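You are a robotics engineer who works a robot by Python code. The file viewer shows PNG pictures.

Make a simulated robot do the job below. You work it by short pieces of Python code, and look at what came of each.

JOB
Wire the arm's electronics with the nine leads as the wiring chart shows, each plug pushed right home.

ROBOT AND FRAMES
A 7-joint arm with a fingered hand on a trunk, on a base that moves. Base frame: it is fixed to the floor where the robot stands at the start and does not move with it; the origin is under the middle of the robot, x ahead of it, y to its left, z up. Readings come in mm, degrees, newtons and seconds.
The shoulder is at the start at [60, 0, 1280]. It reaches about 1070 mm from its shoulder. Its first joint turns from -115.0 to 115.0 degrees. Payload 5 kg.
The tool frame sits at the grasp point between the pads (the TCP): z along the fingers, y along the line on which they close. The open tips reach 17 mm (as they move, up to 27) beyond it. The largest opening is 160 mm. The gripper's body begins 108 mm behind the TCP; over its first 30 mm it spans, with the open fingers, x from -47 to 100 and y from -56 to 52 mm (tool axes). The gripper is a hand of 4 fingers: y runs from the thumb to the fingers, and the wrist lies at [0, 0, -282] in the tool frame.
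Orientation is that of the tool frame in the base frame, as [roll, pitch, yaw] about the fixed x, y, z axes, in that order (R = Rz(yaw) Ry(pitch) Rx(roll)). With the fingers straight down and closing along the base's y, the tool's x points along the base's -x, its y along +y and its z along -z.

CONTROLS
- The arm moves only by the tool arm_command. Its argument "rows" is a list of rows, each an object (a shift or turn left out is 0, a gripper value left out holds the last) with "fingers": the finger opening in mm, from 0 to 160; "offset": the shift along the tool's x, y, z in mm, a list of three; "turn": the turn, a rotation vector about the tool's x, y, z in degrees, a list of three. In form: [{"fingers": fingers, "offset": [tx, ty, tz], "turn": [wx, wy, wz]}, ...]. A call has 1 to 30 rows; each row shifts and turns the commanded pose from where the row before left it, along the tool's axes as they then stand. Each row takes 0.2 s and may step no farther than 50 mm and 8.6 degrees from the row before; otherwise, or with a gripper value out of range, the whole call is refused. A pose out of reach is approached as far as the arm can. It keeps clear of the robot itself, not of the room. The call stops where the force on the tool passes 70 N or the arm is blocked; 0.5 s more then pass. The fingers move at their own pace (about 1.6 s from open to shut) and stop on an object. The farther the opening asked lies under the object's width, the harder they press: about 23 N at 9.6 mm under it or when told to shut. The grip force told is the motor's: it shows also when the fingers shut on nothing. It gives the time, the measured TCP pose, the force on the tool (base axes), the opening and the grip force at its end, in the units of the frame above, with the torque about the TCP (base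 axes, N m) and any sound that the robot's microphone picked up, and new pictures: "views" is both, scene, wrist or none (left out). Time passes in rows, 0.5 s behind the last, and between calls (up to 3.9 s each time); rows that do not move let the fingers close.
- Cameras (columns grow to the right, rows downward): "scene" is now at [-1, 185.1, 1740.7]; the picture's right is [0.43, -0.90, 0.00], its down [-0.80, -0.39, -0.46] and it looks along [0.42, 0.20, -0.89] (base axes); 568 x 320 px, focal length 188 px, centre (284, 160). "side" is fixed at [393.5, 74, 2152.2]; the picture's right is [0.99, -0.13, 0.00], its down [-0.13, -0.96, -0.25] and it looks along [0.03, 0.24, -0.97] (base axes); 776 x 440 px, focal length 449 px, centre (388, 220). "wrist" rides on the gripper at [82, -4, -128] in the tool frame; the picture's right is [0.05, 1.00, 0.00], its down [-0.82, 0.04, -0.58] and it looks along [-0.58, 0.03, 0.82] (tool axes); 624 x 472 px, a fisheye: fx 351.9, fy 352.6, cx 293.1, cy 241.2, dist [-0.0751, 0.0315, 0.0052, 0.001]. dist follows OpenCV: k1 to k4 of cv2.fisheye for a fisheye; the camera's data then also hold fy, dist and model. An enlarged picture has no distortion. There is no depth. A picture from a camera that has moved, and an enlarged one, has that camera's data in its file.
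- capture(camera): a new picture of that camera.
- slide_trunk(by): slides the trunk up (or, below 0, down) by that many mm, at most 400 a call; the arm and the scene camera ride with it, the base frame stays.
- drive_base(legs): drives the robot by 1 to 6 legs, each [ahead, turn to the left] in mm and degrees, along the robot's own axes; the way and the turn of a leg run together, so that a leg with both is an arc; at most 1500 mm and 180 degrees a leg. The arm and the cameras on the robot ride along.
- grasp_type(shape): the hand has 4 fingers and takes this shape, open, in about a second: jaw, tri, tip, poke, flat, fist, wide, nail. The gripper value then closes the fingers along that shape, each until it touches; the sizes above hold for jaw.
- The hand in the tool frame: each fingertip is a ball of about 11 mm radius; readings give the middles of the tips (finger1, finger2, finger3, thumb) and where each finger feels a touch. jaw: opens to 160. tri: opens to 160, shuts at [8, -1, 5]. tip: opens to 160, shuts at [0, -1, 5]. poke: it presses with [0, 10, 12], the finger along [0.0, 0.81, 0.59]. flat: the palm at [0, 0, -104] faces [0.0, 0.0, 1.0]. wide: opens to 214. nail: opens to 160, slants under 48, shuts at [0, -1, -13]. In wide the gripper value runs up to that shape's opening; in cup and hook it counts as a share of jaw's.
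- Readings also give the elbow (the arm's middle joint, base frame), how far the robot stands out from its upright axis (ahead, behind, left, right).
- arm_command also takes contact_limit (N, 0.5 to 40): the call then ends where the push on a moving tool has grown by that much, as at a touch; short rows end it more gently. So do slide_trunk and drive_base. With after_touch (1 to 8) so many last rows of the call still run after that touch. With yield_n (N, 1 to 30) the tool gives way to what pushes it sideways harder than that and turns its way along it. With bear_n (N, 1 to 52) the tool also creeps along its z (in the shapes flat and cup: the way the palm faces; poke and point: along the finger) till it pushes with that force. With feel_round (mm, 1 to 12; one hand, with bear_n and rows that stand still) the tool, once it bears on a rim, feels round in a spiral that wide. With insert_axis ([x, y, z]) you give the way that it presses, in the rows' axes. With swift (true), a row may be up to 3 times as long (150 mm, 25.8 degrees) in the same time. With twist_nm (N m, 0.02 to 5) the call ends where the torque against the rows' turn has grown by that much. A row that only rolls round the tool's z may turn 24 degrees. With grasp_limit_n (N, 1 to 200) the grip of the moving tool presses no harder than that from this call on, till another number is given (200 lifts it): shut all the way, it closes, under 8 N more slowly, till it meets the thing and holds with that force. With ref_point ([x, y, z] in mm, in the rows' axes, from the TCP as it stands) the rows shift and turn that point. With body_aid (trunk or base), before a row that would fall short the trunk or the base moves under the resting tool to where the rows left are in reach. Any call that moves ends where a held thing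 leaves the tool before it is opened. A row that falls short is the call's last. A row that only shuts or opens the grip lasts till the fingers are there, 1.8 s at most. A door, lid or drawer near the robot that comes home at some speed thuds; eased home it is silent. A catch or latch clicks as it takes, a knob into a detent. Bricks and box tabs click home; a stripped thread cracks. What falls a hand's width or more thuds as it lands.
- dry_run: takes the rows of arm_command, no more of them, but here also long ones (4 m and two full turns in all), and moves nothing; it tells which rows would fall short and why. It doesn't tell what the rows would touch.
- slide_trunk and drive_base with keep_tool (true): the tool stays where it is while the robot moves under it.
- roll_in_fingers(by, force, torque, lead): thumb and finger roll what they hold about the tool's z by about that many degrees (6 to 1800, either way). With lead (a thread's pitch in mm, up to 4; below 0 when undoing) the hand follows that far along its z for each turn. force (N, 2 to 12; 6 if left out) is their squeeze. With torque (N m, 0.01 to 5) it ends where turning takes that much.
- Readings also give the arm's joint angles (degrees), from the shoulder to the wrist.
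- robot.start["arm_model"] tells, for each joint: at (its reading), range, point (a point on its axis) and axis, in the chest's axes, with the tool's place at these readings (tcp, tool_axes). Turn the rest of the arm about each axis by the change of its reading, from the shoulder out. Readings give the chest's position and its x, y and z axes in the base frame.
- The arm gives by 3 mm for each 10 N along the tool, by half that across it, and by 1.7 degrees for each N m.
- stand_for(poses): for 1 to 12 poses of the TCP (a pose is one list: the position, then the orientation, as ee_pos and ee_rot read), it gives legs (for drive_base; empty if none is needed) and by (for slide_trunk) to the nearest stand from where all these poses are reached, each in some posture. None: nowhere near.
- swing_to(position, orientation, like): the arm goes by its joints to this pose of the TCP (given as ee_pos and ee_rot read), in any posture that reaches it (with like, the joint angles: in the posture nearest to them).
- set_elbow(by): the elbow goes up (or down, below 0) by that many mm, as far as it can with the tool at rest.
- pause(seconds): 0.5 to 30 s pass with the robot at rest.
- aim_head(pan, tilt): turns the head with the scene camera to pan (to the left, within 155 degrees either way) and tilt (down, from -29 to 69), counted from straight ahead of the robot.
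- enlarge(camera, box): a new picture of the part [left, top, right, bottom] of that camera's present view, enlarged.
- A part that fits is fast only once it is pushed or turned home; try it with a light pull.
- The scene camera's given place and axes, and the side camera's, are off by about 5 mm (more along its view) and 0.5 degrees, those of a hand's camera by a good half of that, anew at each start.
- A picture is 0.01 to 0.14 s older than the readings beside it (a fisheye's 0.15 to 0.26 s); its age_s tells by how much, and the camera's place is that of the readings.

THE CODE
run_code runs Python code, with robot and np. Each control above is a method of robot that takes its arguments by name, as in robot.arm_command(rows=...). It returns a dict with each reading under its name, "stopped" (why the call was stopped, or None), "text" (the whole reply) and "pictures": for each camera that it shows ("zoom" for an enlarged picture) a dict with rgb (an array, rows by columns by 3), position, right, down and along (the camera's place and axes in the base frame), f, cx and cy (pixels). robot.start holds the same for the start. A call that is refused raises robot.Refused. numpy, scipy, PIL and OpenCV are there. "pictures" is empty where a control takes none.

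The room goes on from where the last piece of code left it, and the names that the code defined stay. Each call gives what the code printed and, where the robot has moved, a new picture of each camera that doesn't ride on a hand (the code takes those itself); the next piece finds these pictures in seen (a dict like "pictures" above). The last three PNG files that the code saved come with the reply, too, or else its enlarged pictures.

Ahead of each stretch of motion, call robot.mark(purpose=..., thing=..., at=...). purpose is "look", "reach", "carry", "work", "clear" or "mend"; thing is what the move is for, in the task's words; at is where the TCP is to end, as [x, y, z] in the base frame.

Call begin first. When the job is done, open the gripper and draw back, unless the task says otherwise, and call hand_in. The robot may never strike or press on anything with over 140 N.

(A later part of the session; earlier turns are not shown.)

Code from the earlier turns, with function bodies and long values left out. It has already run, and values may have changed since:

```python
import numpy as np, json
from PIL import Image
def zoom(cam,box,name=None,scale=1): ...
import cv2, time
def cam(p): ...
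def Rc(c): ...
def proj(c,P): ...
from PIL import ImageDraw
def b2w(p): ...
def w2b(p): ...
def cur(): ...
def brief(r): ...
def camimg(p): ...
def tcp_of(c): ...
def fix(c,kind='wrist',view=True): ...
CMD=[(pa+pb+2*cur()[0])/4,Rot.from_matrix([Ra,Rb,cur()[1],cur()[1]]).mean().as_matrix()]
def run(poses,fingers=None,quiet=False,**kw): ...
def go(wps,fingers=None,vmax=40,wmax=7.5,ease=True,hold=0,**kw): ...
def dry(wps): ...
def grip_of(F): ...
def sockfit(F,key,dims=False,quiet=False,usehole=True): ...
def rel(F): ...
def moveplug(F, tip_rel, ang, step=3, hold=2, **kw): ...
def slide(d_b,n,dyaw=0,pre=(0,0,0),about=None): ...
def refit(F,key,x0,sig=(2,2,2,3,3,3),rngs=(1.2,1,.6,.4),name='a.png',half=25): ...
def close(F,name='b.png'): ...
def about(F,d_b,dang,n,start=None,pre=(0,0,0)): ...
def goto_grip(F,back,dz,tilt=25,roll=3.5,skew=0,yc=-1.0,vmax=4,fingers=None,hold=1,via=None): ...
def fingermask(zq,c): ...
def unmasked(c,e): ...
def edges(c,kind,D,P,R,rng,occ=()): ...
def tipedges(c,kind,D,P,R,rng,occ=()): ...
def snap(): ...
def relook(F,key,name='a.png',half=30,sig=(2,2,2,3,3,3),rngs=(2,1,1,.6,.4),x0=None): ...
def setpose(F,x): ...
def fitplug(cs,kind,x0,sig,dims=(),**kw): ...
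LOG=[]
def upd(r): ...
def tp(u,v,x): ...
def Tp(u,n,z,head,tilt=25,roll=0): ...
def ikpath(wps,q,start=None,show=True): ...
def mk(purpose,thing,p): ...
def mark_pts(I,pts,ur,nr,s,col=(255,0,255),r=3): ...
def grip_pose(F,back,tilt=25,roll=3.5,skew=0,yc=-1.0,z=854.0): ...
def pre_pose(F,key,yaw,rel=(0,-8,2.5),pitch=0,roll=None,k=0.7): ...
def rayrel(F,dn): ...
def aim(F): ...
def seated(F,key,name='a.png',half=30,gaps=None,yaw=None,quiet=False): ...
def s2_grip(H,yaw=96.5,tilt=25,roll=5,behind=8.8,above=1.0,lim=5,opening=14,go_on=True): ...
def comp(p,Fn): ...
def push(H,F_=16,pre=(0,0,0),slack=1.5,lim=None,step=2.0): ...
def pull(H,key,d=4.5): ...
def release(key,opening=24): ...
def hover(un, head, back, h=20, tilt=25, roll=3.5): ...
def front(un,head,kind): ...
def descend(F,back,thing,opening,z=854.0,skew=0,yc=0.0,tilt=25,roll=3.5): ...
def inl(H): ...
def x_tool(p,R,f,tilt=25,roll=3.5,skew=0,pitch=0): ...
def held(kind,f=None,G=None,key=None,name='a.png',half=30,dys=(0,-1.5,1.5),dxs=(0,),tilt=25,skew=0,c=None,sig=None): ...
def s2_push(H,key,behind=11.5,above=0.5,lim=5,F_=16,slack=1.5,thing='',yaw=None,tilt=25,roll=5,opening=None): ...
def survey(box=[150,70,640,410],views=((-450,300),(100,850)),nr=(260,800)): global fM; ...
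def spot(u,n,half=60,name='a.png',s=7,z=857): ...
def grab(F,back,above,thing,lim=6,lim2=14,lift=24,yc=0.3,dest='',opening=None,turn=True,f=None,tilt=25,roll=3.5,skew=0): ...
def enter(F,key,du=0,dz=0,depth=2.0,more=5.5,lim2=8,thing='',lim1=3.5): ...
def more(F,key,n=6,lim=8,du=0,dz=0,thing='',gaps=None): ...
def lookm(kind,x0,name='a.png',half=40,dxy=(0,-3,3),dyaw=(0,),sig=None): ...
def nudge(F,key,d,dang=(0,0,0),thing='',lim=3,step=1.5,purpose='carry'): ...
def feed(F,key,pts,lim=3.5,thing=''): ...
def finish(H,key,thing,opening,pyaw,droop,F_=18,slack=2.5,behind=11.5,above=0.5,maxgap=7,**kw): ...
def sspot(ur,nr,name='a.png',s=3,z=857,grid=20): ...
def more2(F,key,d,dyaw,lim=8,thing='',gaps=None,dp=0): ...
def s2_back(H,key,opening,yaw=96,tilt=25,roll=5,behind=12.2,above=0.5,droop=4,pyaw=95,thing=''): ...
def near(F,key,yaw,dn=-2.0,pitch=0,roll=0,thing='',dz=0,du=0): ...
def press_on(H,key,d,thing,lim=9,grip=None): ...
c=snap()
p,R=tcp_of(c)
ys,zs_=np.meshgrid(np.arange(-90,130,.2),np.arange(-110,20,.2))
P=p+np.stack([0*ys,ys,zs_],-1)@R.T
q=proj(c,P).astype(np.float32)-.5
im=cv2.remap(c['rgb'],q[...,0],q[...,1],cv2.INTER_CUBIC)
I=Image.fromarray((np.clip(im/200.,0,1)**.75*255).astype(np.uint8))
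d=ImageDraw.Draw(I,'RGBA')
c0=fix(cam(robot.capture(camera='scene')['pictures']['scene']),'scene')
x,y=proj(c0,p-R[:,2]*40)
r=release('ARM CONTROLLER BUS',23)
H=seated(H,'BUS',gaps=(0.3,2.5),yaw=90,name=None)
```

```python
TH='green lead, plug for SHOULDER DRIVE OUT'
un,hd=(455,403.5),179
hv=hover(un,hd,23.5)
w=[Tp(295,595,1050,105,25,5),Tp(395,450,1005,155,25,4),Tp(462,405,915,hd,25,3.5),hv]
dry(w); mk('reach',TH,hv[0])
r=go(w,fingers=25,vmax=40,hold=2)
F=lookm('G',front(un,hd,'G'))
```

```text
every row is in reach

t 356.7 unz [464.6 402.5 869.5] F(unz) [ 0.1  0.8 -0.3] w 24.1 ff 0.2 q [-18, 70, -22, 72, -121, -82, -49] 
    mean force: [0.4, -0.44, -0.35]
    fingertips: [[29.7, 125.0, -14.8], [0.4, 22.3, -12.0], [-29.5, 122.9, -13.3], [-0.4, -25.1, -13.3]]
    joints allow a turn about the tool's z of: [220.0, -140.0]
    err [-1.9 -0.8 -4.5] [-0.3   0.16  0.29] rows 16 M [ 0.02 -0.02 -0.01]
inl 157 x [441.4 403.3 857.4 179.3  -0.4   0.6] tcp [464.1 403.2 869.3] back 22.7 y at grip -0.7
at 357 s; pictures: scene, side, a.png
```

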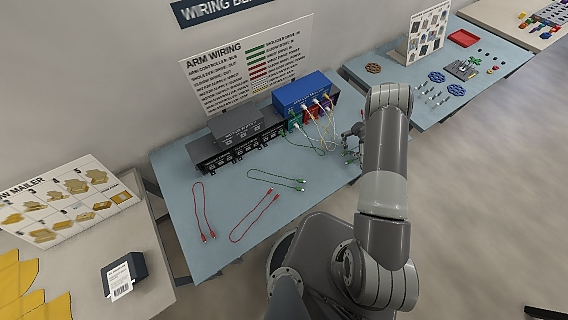

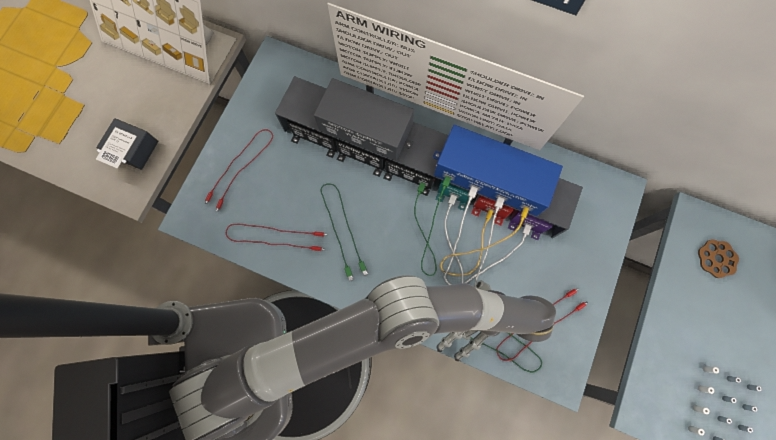

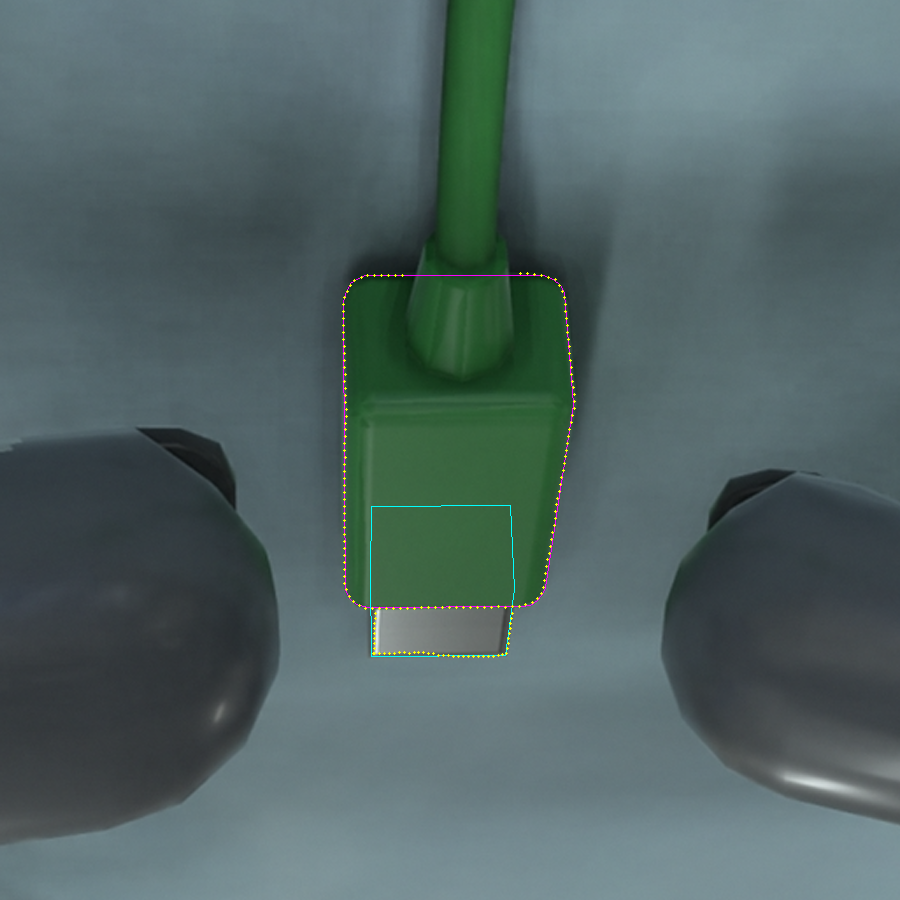

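```python
FC=[0]
_run0=run
def run(poses,fingers=None,quiet=False,**kw):
    if fingers is not None and np.isscalar(fingers) and fingers==0: fingers=FC[0]
    return _run0(poses,fingers,quiet,**kw)
def sync(F=None):
    p=cur()[0] if F is None else (cur()[0]+F['tcp'][0])/2
    CMD[0]=p
sync(F)
F=descend(F,24,TH,23,z=857.3)
FC[0]=1.0
F=grab(F,24,0.4,TH,lim=6,lim2=14)
```

```text
t 358.0 unz [467.2 403.7 859.7] F(unz) [-0.2 -0.4 -0.3] w 23.5 ff 0.1 q [-18, 71, -22, 70, -121, -82, -49] 
    fingertips: [[29.7, 125.0, -14.8], [0.5, 21.5, -11.6], [-29.5, 122.9, -13.3], [-0.4, -25.1, -13.3]]
    joints allow a turn about the tool's z of: [220.0, -140.0]
    err [1.4 1.  2.4] [-0.31  0.06  0.01] rows 4 M [0.02 0.   0.  ]
G fit [439.57 403.   857.26 179.54   0.06   0.9 ] sd [0.37 0.04 0.19 0.14 0.25 0.32] n 176 med 0.54
tcp cam [465.  404.4 859.5] front in tool [-22.    1.6  12.9] axis in tool [-0.905  0.002  0.425]
back 25.4 y at grip 1.5 axis above tcp -2.2
shift [-1.4 -1.2 -2.6]
down [465.8 403.4 856.4] [-0.7  0.2  0.4] None None
shut 8.3 5.7 [[30.6, 111.4, -4.7], [0.1, 12.8, -12.3], [-30.4, 105.4, -1.1], [-0.8, -18.9, -14.0]] [[33.8, 111.0, 3.4], [-2.3, 5.7, -2.7], None, [-0.2, -9.8, -2.7]]
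t 362.4 unz [466.8 404.6 880.7] F(unz) [ 0.  -1.   0.4] w 6.5 ff 14.2 q [-18, 68, -22, 72, -122, -83, -49] 
    fingertips: [[29.8, 94.9, 3.9], [0.1, 12.8, -12.3], [-29.7, 95.5, 4.3], [0.2, -17.8, -12.5]]
    touch: [-, [-1.9, 6.7, -1.8], -, [-1.0, -10.4, -1.4]]
    joints allow a turn about the tool's z of: [220.0, -140.0]
    err [2.5 3.1 2. ] [-0.3   0.26  0.35] rows 3 M [-0.01 -0.01  0.  ]
inl 70 x [439.8 406.1 881.  179.2   0.3   1.7] Lc 10.9 front in tool [-22.   -1.8  10.9] axis in tool [-0.907 -0.011  0.42 ]
at 362 s; pictures: scene, side, a.png
```

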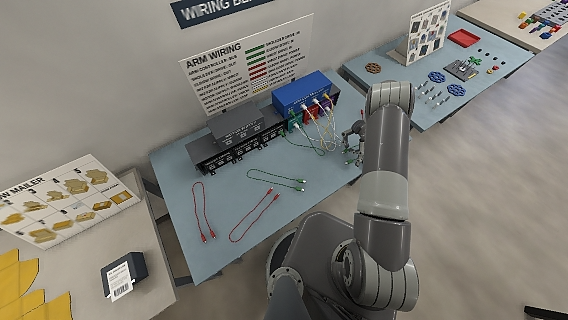

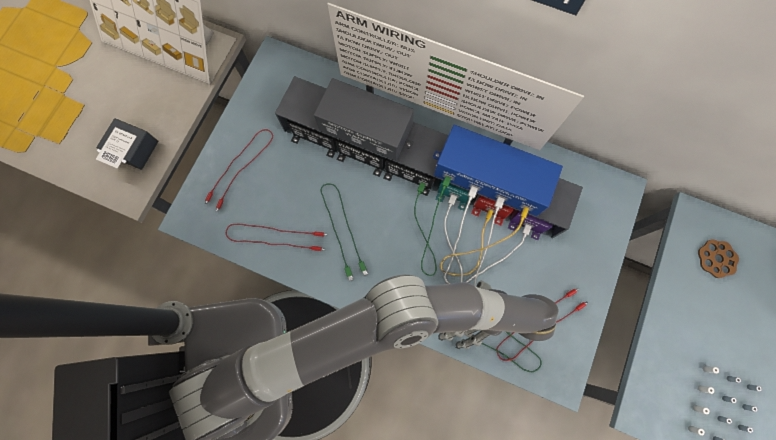

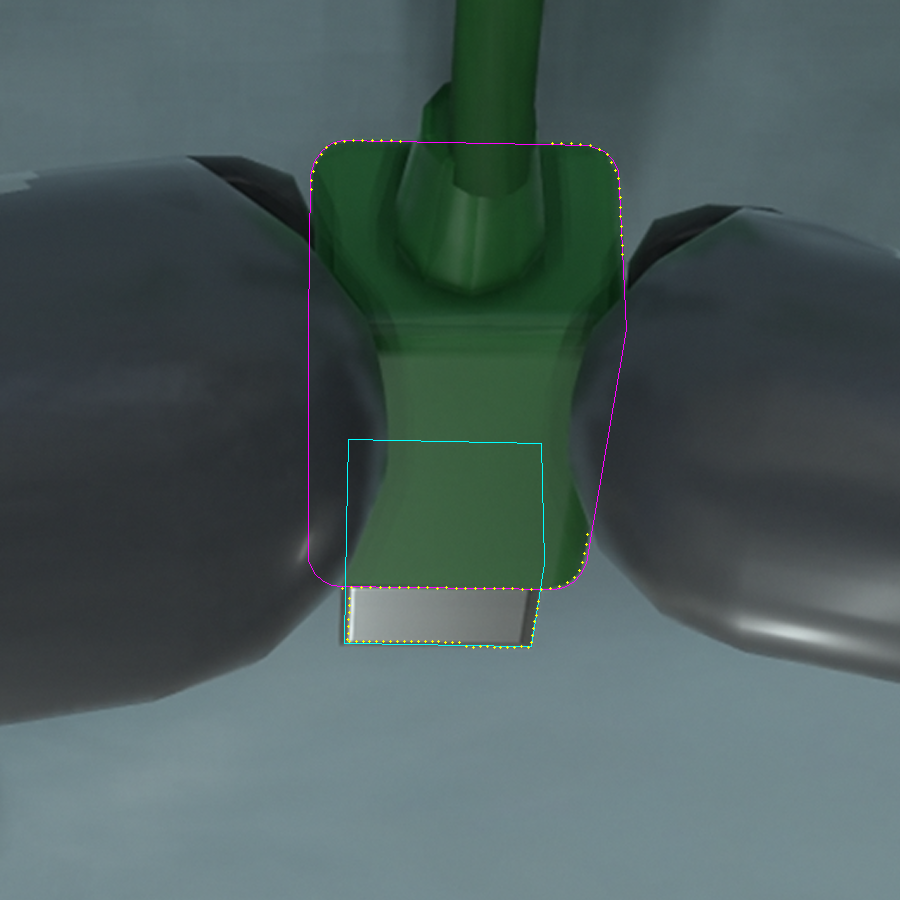

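```python
FC[0]=0
key='S_OUT'; CMD[0]=CMD[0]+b2w([1.0,1.5,2.5])
t,Rt=pre_pose(F,key,95,(1.5,-10,5),roll=0,k=0.0); tb=w2b(t); print(tb.round(1))
w=[Tp(340,402,910,170,25,3.5),Tp(195,485,928,128,25,3.5),(t+b2w([3,-40,12]),Rt),(t,Rt)]
dry(w); G=grip_of(F)
mk('carry',TH,t)
r=go(w,fingers=0,vmax=30,wmax=7,hold=3)
F=held('G',G=G,key=key,dys=(0,1,-1)); close(F)
```

```text
[134.4 651.5 892.3]
every row is in reach

t 366.7 unz [134.8 650.9 891.1] F(unz) [ 1.2  0.1 -0.2] w 6.2 ff 13.9 q [-48, 51, -1, 106, -84, -12, -14] 
    mean force: [0.01, 0.21, -0.05]
    fingertips: [[29.8, 94.9, 3.9], [0.1, 12.8, -12.3], [-29.7, 95.5, 4.3], [0.2, -17.8, -12.5]]
    touch: [-, [-2.5, 5.6, -2.5], -, [-2.4, -9.2, -1.9]]
    joints allow a turn about the tool's z of: [360.0, -210.0]
    err [ 0.5 -0.5 -1.2] [ 0.03  0.35 -0.06] rows 21 M [ 0.    0.   -0.03]
inl 68 x [134.1 676.7 890.6  95.4   1.5   1.3] Lc 10.8 front in tool [-22.5  -1.8  10.6] axis in tool [-0.919 -0.004  0.395]
socket S_OUT [131.56 697.62 885.87  13.1    9.1 ] d [ 0.38 -0.39 -0.73] n 37 med 0.24
tip-socket [ 1.44 -8.97  5.05] axis at mouth [0.59 5.28] body gap 20.91 ang [95.4  1.5  1.3]
finger3 gap to face 15.6
sight error u,z [0.23 0.19] tip n -9.0
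at 367 s; pictures: scene, side, a.png, b.png
```

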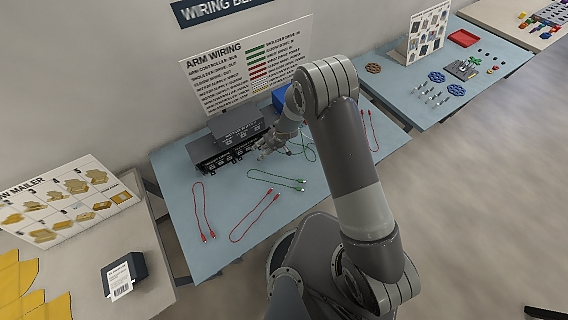

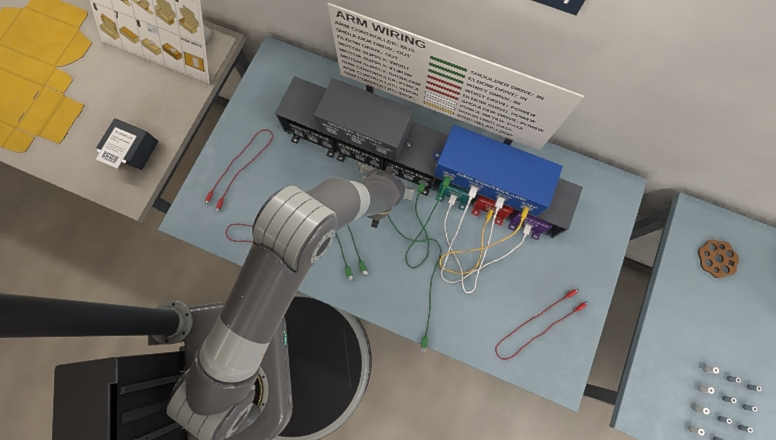

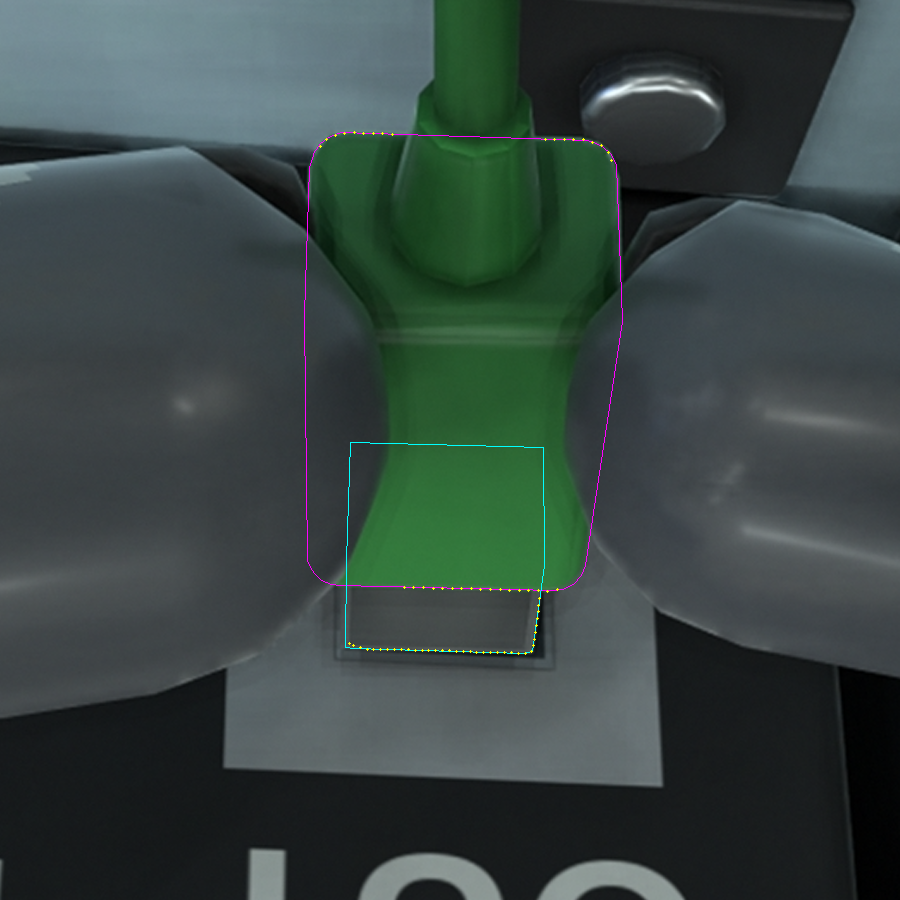

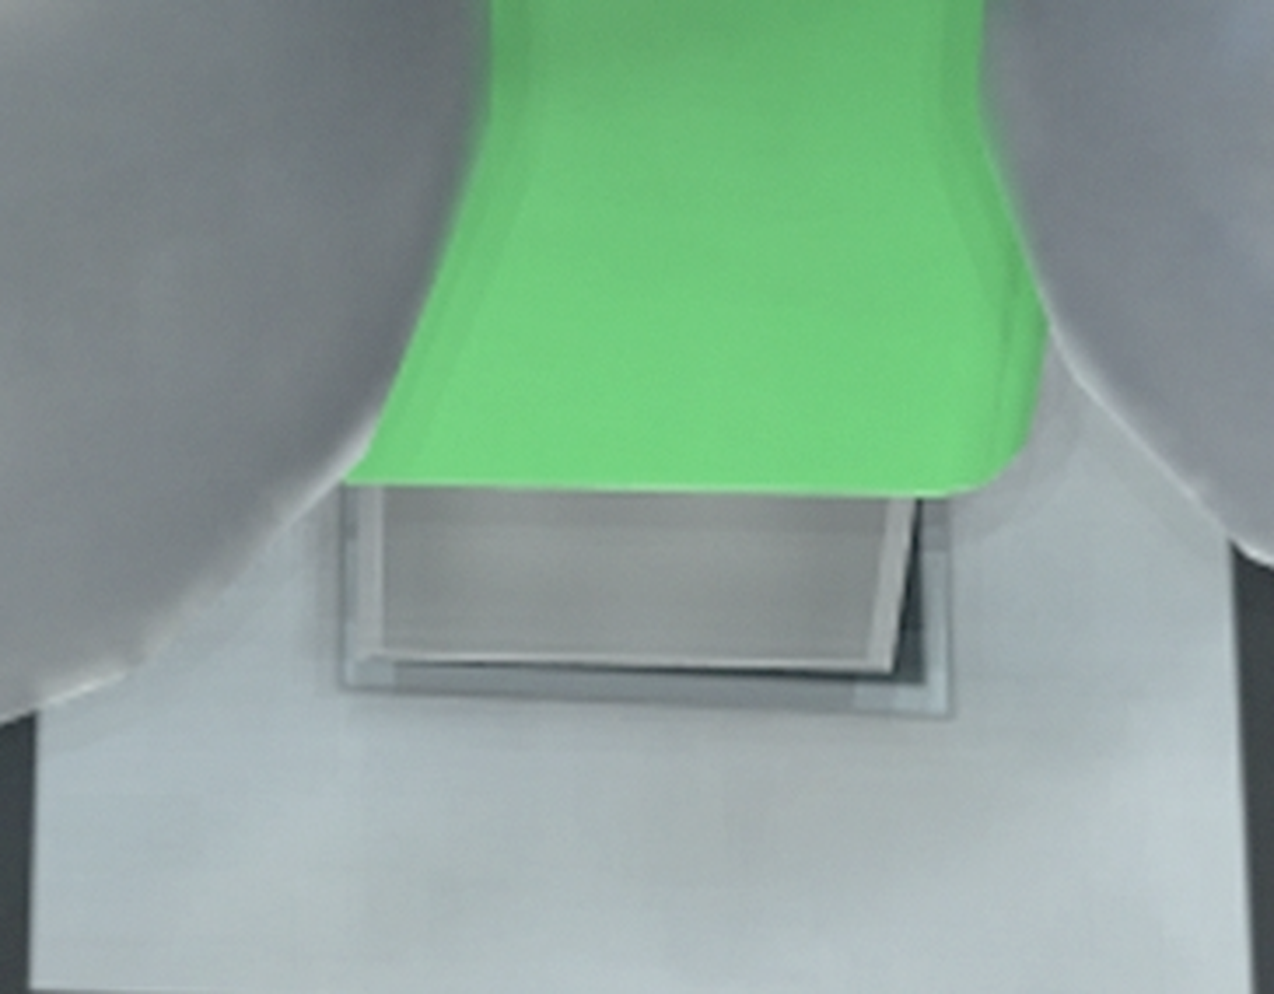

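```python
survey(views=((50,800),),nr=(220,760))
zc=spot(410,285,50,'a.png')
```

```text
at 367 s; pictures: b.png, a.png
```

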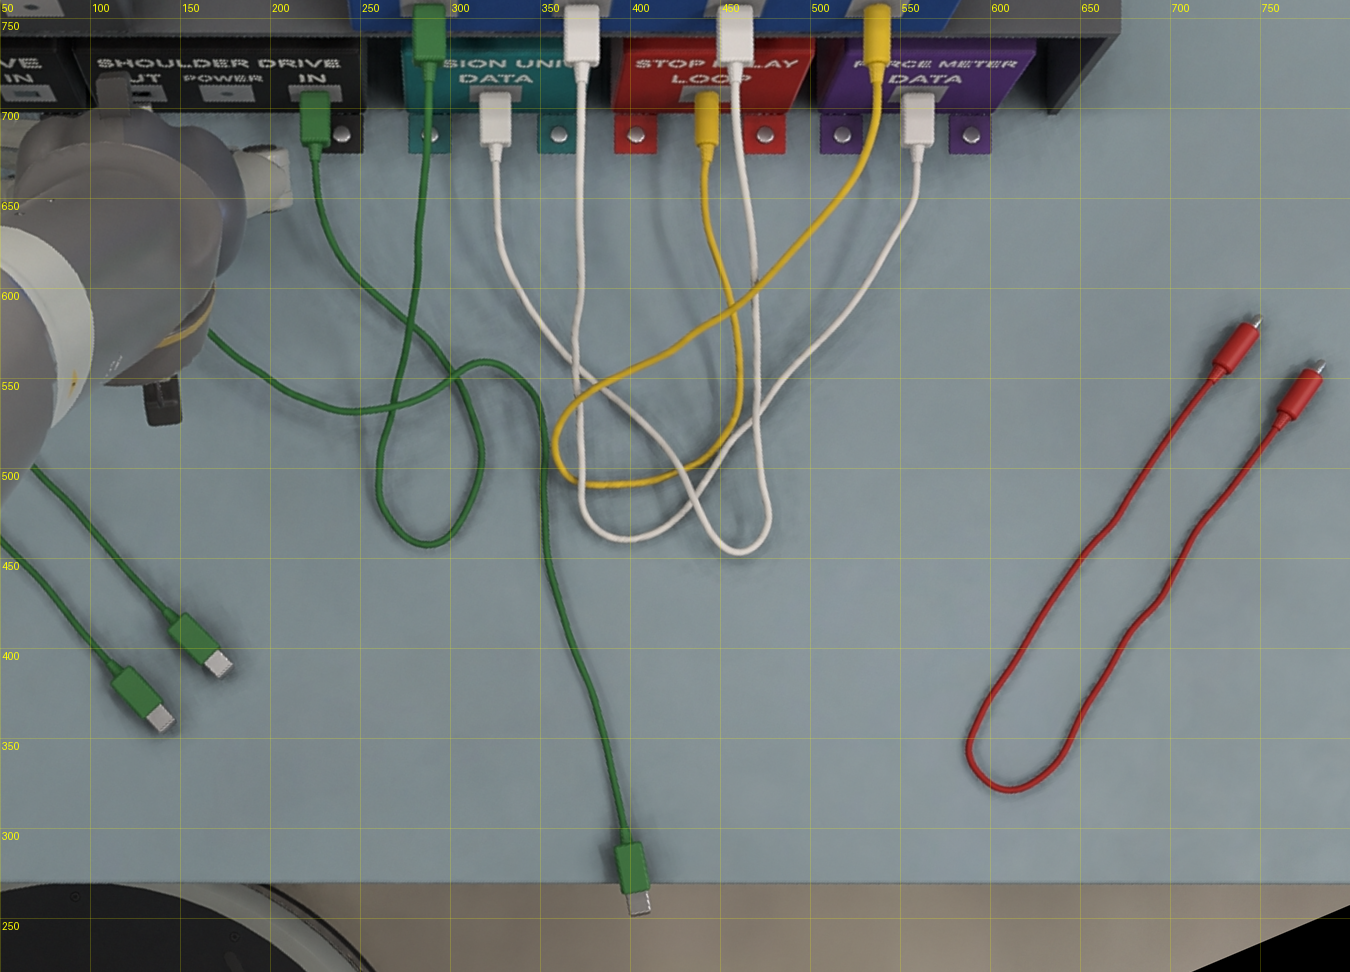

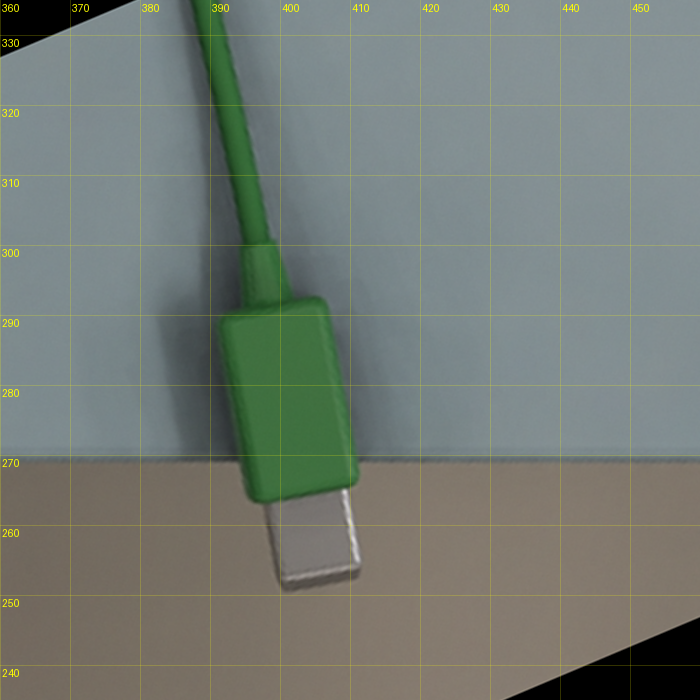

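```python
F=near(F,key,95,dn=-3,thing=TH,dz=-0.8,du=0.0)
```

```text
t 368.0 unz [132.9 657.1 888.6] F(unz) [ 1.1  0.9 -0.3] w 6.2 ff 14.1 q [-52, 52, -4, 104, -94, -11, -2] 
    mean force: [-0.04, -0.27, -0.02]
    fingertips: [[29.8, 94.9, 3.9], [0.1, 12.8, -12.3], [-29.7, 95.5, 4.3], [0.2, -17.8, -12.5]]
    touch: [-, [-2.2, 6.6, -2.2], -, [-2.1, -10.1, -1.1]]
    joints allow a turn about the tool's z of: [170.0, -230.0]
    err [-0.2 -0.3 -0.6] [-0.07  0.07  0.13] rows 5 M [0.02 0.   0.02]
inl 74 x [133.4 683.2 887.3  95.2   0.2  -0.6] Lc 10.9 front in tool [-22.7  -1.8  10.8] axis in tool [-0.92  -0.004  0.391]
socket S_OUT [133.01 698.14 886.27  13.1    9.1 ] d [ 1.83  0.12 -0.33] n 51 med 0.24
tip-socket [-0.71 -3.    1.12] axis at mouth [-0.98  1.13] body gap 14.95 ang [95.2  0.2 -0.6]
finger3 gap to face 9.3
sight error u,z [-1.04 -0.76] tip n -3.0
at 368 s; pictures: scene, side, a.png, b.png
```

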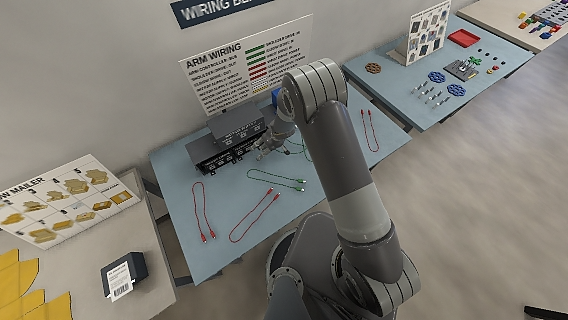

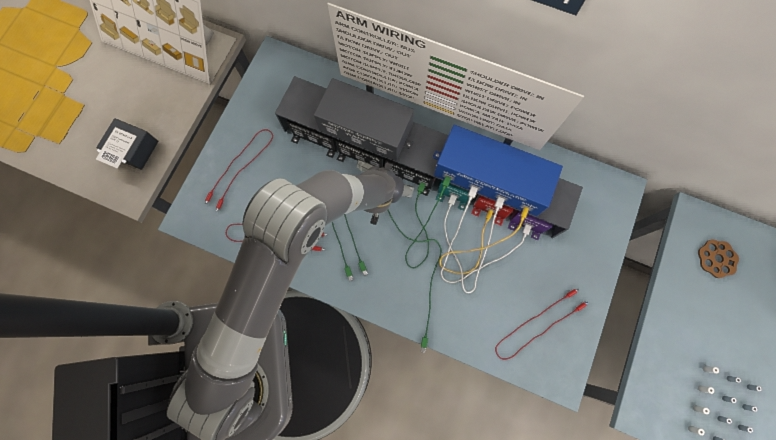

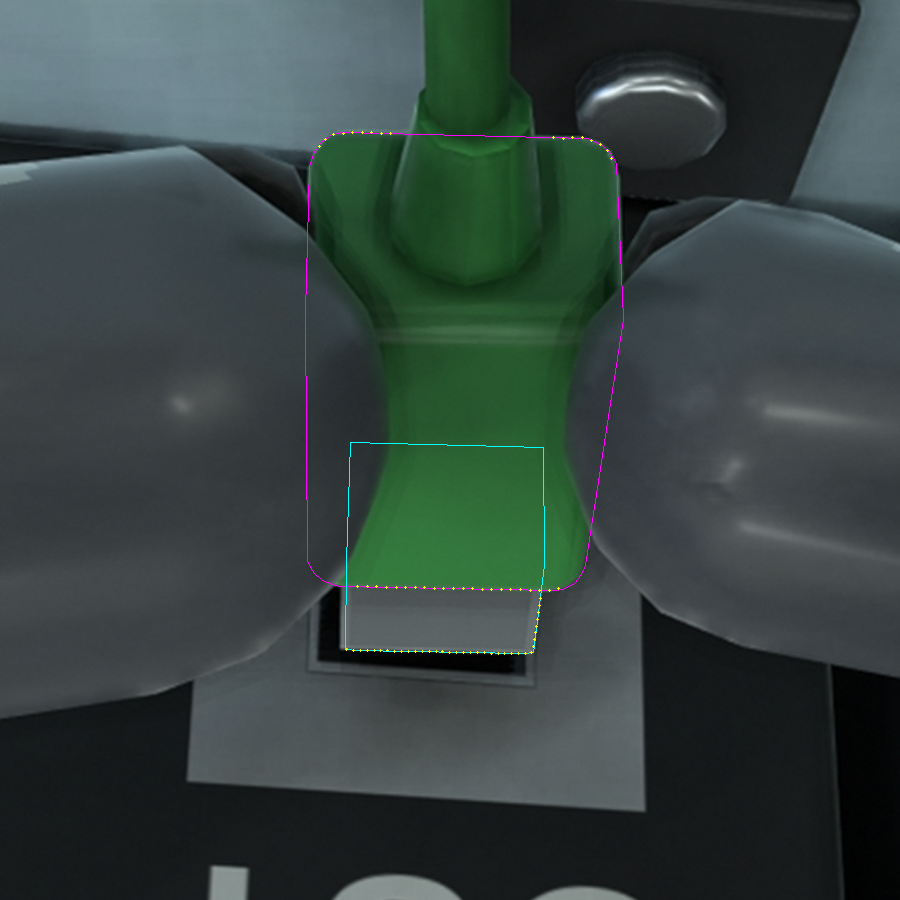

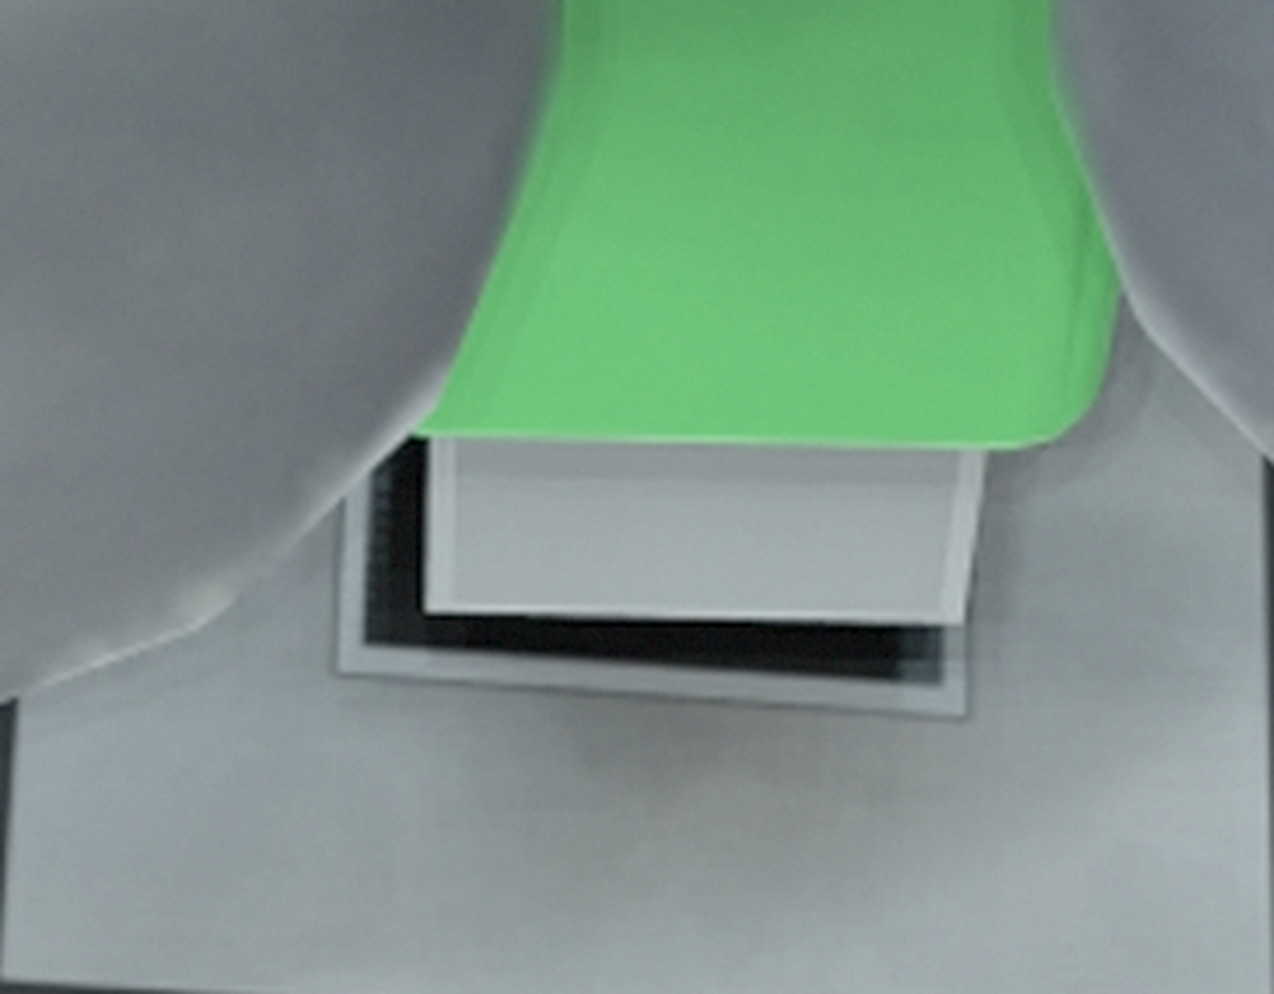

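```python
def autofeed(F,key,thing,depth=3.8,du=0.2,dz=0,lim=3.5):
    d=w2b(F['P']+F['R'][:,0]*F['D']['Lt'])-F['S']; u=-d[0]+du; z=-d[2]+dz; n0=max(0,-d[1]-2.6); n1=-d[1]+depth
    ns=np.linspace(n0+.2,n1,int(np.ceil((n1-n0)/1.3))+1)
    return feed(F,key,[(u*(.9 if i==0 else 1),n,z*(.85 if i==0 else 1)) for i,n in enumerate(ns)],lim=lim,thing=thing)
F=autofeed(F,key,TH,dz=0.2)
```

```text
t 369.5 unz [134.  659.9 887.3] F(unz) [-0.2 -1.6 -0.2] w 6.1 ff 13.9 q [-53, 52, -5, 104, -95, -12, -1] STOP:stopped in row 5: the force on the tool changed by as much as was asked; the commanded pose now lies on the row's line, as far along as the tool got
    fingertips: [[29.8, 94.9, 3.9], [-0.5, 13.6, -12.0], [-29.9, 94.6, 5.5], [-0.2, -18.7, -14.0]]
    touch: [-, [-2.7, 5.9, -3.1], -, [-2.6, -9.7, -2.3]]
    joints allow a turn about the tool's z of: [170.0, -230.0]
    stopped in row 5: the force on the tool changed by as much as was asked; the commanded pose now lies on the row's line, as far along as the tool got
    err [ 0.  -4.4 -1. ] [-0.07  0.07  0.13] rows 7 M [-0.03 -0.02  0.03]
inl 80 x [135.  684.5 886.8  94.7   0.2  -1.7] Lc 10.9 front in tool [-22.8  -2.   11.1] axis in tool [-0.92  -0.013  0.393]
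socket S_OUT [131.98 697.46 887.09  13.1    9.1 ] d [ 0.8  -0.55  0.49] n 54 med 0.35
tip-socket [ 2.01 -0.97 -0.25] axis at mouth [ 1.93 -0.24] body gap 12.93 ang [94.7  0.2 -1.7]
finger3 gap to face 6.7
sight error u,z [ 1.87 -1.04] tip n -1.0
at 370 s; pictures: scene, side, a.png, b.png
```

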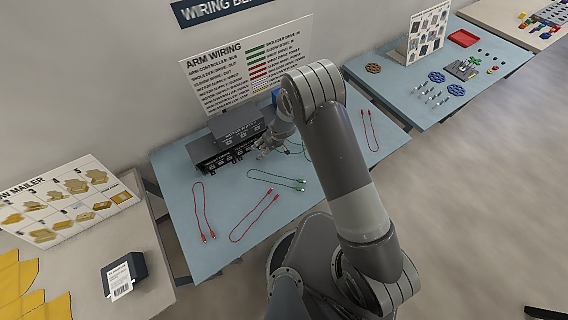

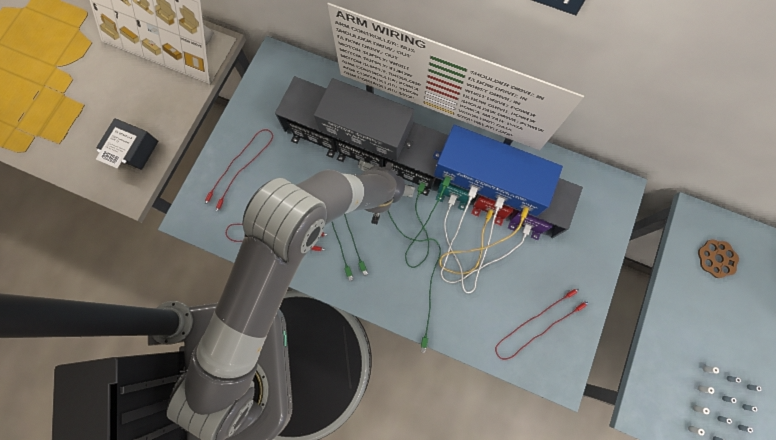

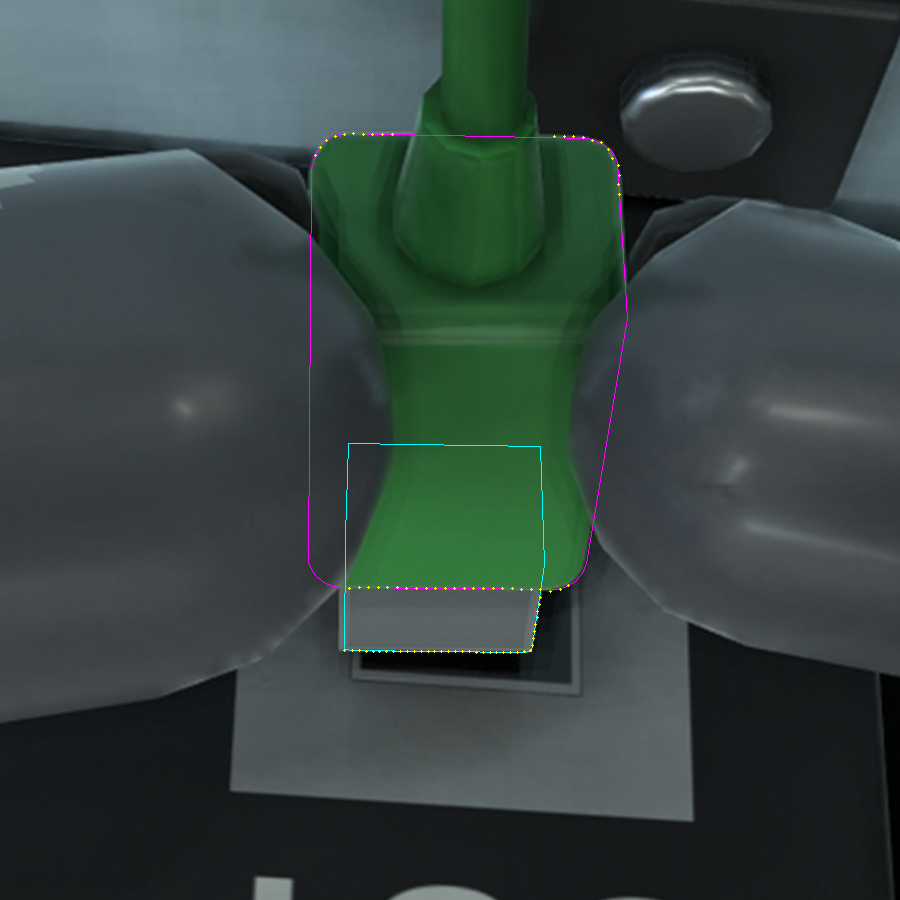

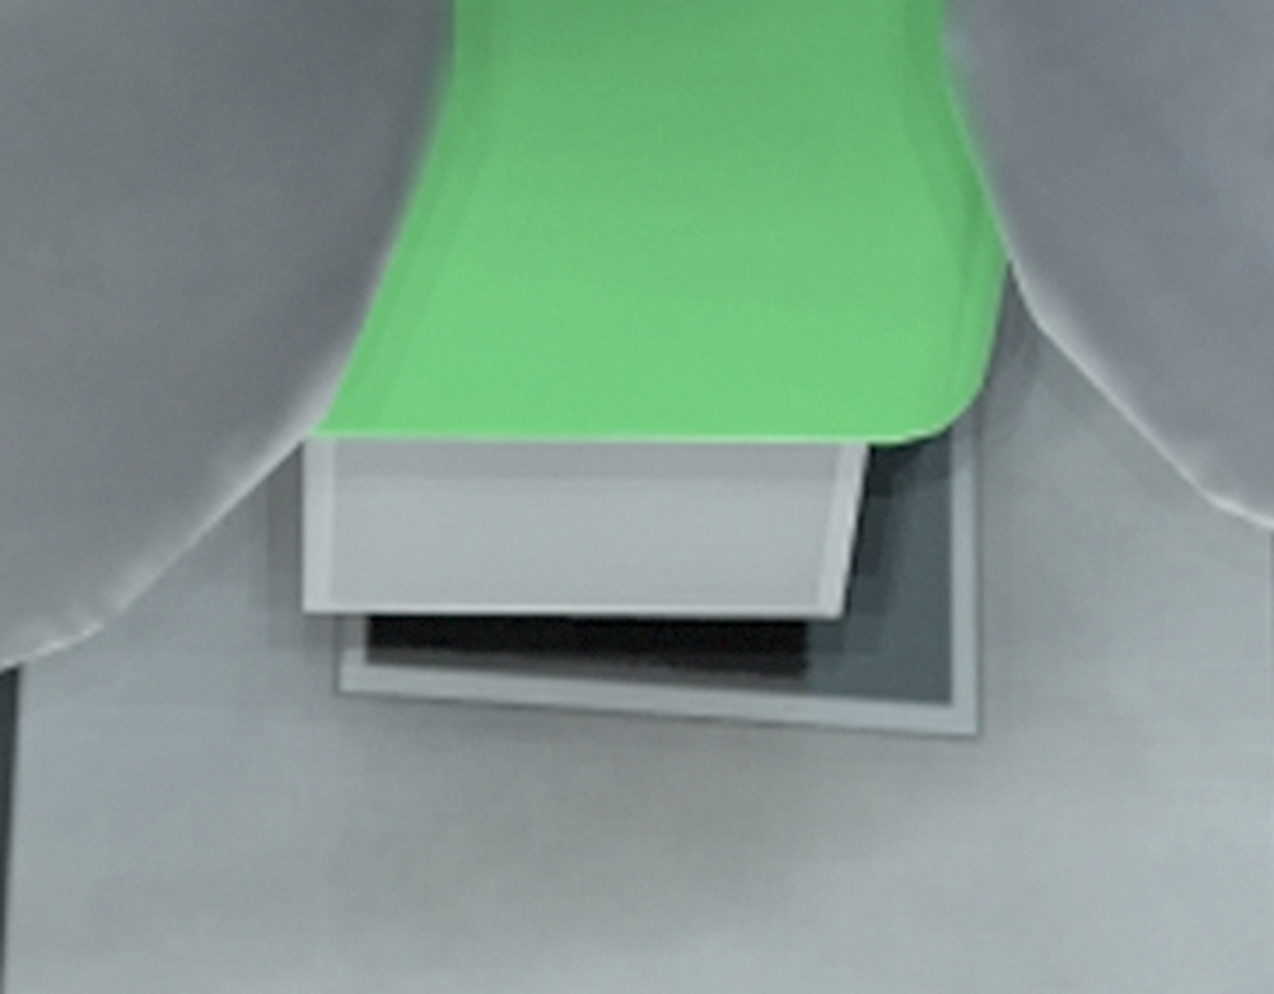

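```python
F=nudge(F,key,(-1.4,-0.4,0.5),dang=(0,0,1.2),thing=TH,purpose='work')
```

```text
t 370.5 unz [133.7 658.1 889.7] F(unz) [-0.7  0.2 -0.1] w 6.1 ff 13.7 q [-53, 52, -6, 104, -96, -14, 2] 
    mean force: [-0.14, -0.04, -0.18]
    fingertips: [[29.8, 94.9, 3.9], [-0.5, 13.6, -12.0], [-29.9, 94.6, 5.5], [-0.2, -18.7, -14.0]]
    touch: [-, [-1.6, 5.8, -1.6], -, [-1.9, -9.9, -2.2]]
    joints allow a turn about the tool's z of: [170.0, -230.0]
    err [ 1.  -1.3  1.9] [-0.1  -0.01  0.01] rows 4 M [-0.02 -0.01  0.02]
inl 74 x [134.  684.  887.4  94.4  -0.2  -0.8] Lc 10.8 front in tool [-22.7  -2.   11. ] axis in tool [-0.919 -0.016  0.394]
socket S_OUT [132.41 697.57 885.73  13.1    9.1 ] d [ 1.23 -0.44 -0.87] n 36 med 0.17
tip-socket [ 0.62 -1.59  1.62] axis at mouth [0.49 1.62] body gap 13.56 ang [94.4 -0.2 -0.8]
finger3 gap to face 7.1
sight error u,z [0.39 0.47] tip n -1.6
at 371 s; pictures: scene, side, a.png, b.png
```

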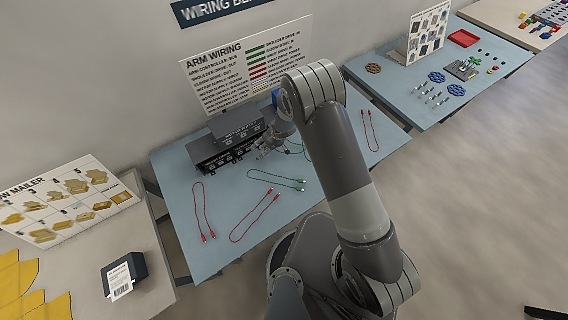

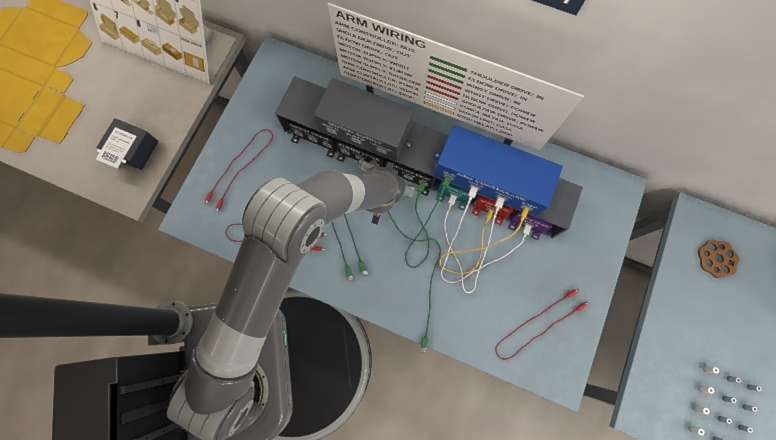

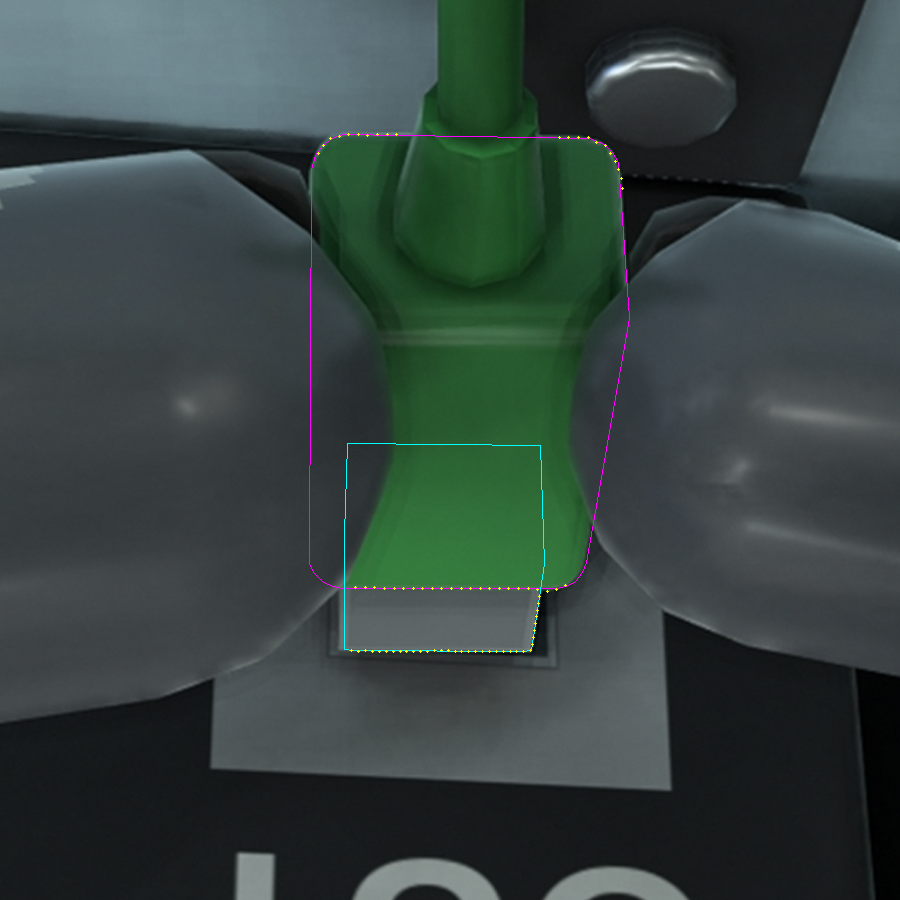

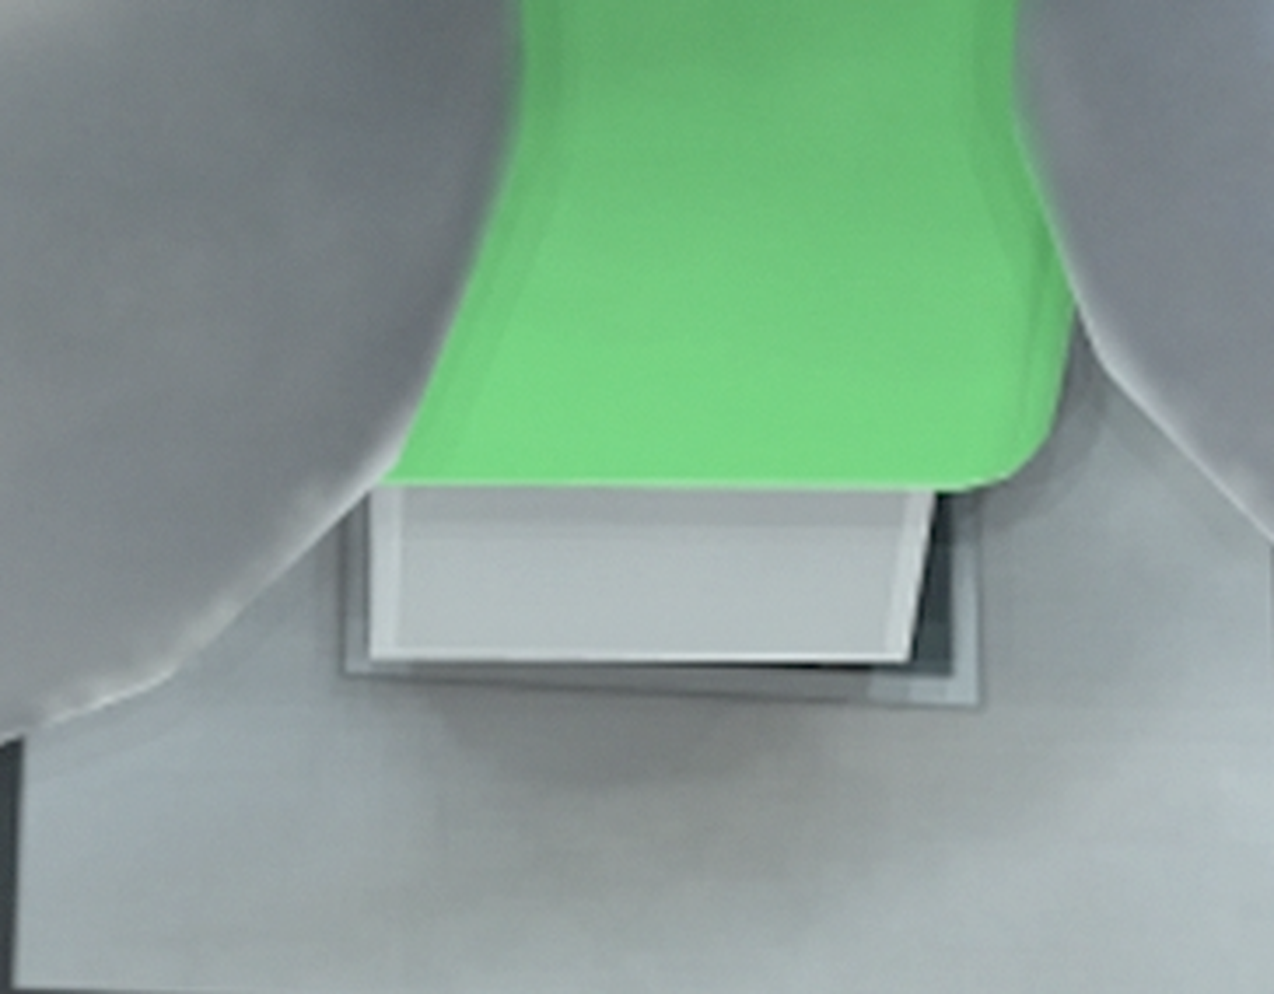

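```python
F=feed(F,key,[(-0.5,0,-0.9),(-0.7,0.7,-1.2),(-0.7,1.8,-1.3),(-0.7,3.0,-1.3),(-0.7,4.2,-1.3),(-0.7,5.4,-1.3)],lim=3.5,thing=TH)
```

```text
t 372.1 unz [130.8 661.3 887.4] F(unz) [ 1.  -1.7  0.5] w 6.0 ff 13.8 q [-54, 53, -6, 103, -97, -14, 3] 
    fingertips: [[29.8, 94.9, 3.9], [-0.5, 13.6, -12.0], [-29.9, 94.6, 5.5], [-0.2, -18.7, -14.0]]
    touch: [-, [-1.6, 6.5, -2.3], -, [-2.9, -10.0, -2.2]]
    joints allow a turn about the tool's z of: [170.0, -230.0]
    err [-1.1 -3.5  0.9] [-0.1  -0.01  0.01] rows 7 M [0.01 0.03 0.  ]
inl 64 x [132.  686.6 887.8  94.5  -0.7  -0.7] Lc 10.9 front in tool [-21.7  -2.    9.4] axis in tool [-0.915 -0.015  0.403]
socket S_OUT [131.16 698.34 887.41  13.1    9.1 ] d [-0.01  0.33  0.81] n 41 med 0.26
tip-socket [-0.15  0.22  0.2 ] axis at mouth [-0.13  0.21] body gap 11.74 ang [94.5 -0.7 -0.7]
finger3 gap to face 3.8
sight error u,z [-0.14  0.06] tip n 0.2
at 372 s; pictures: scene, side, a.png, b.png
```

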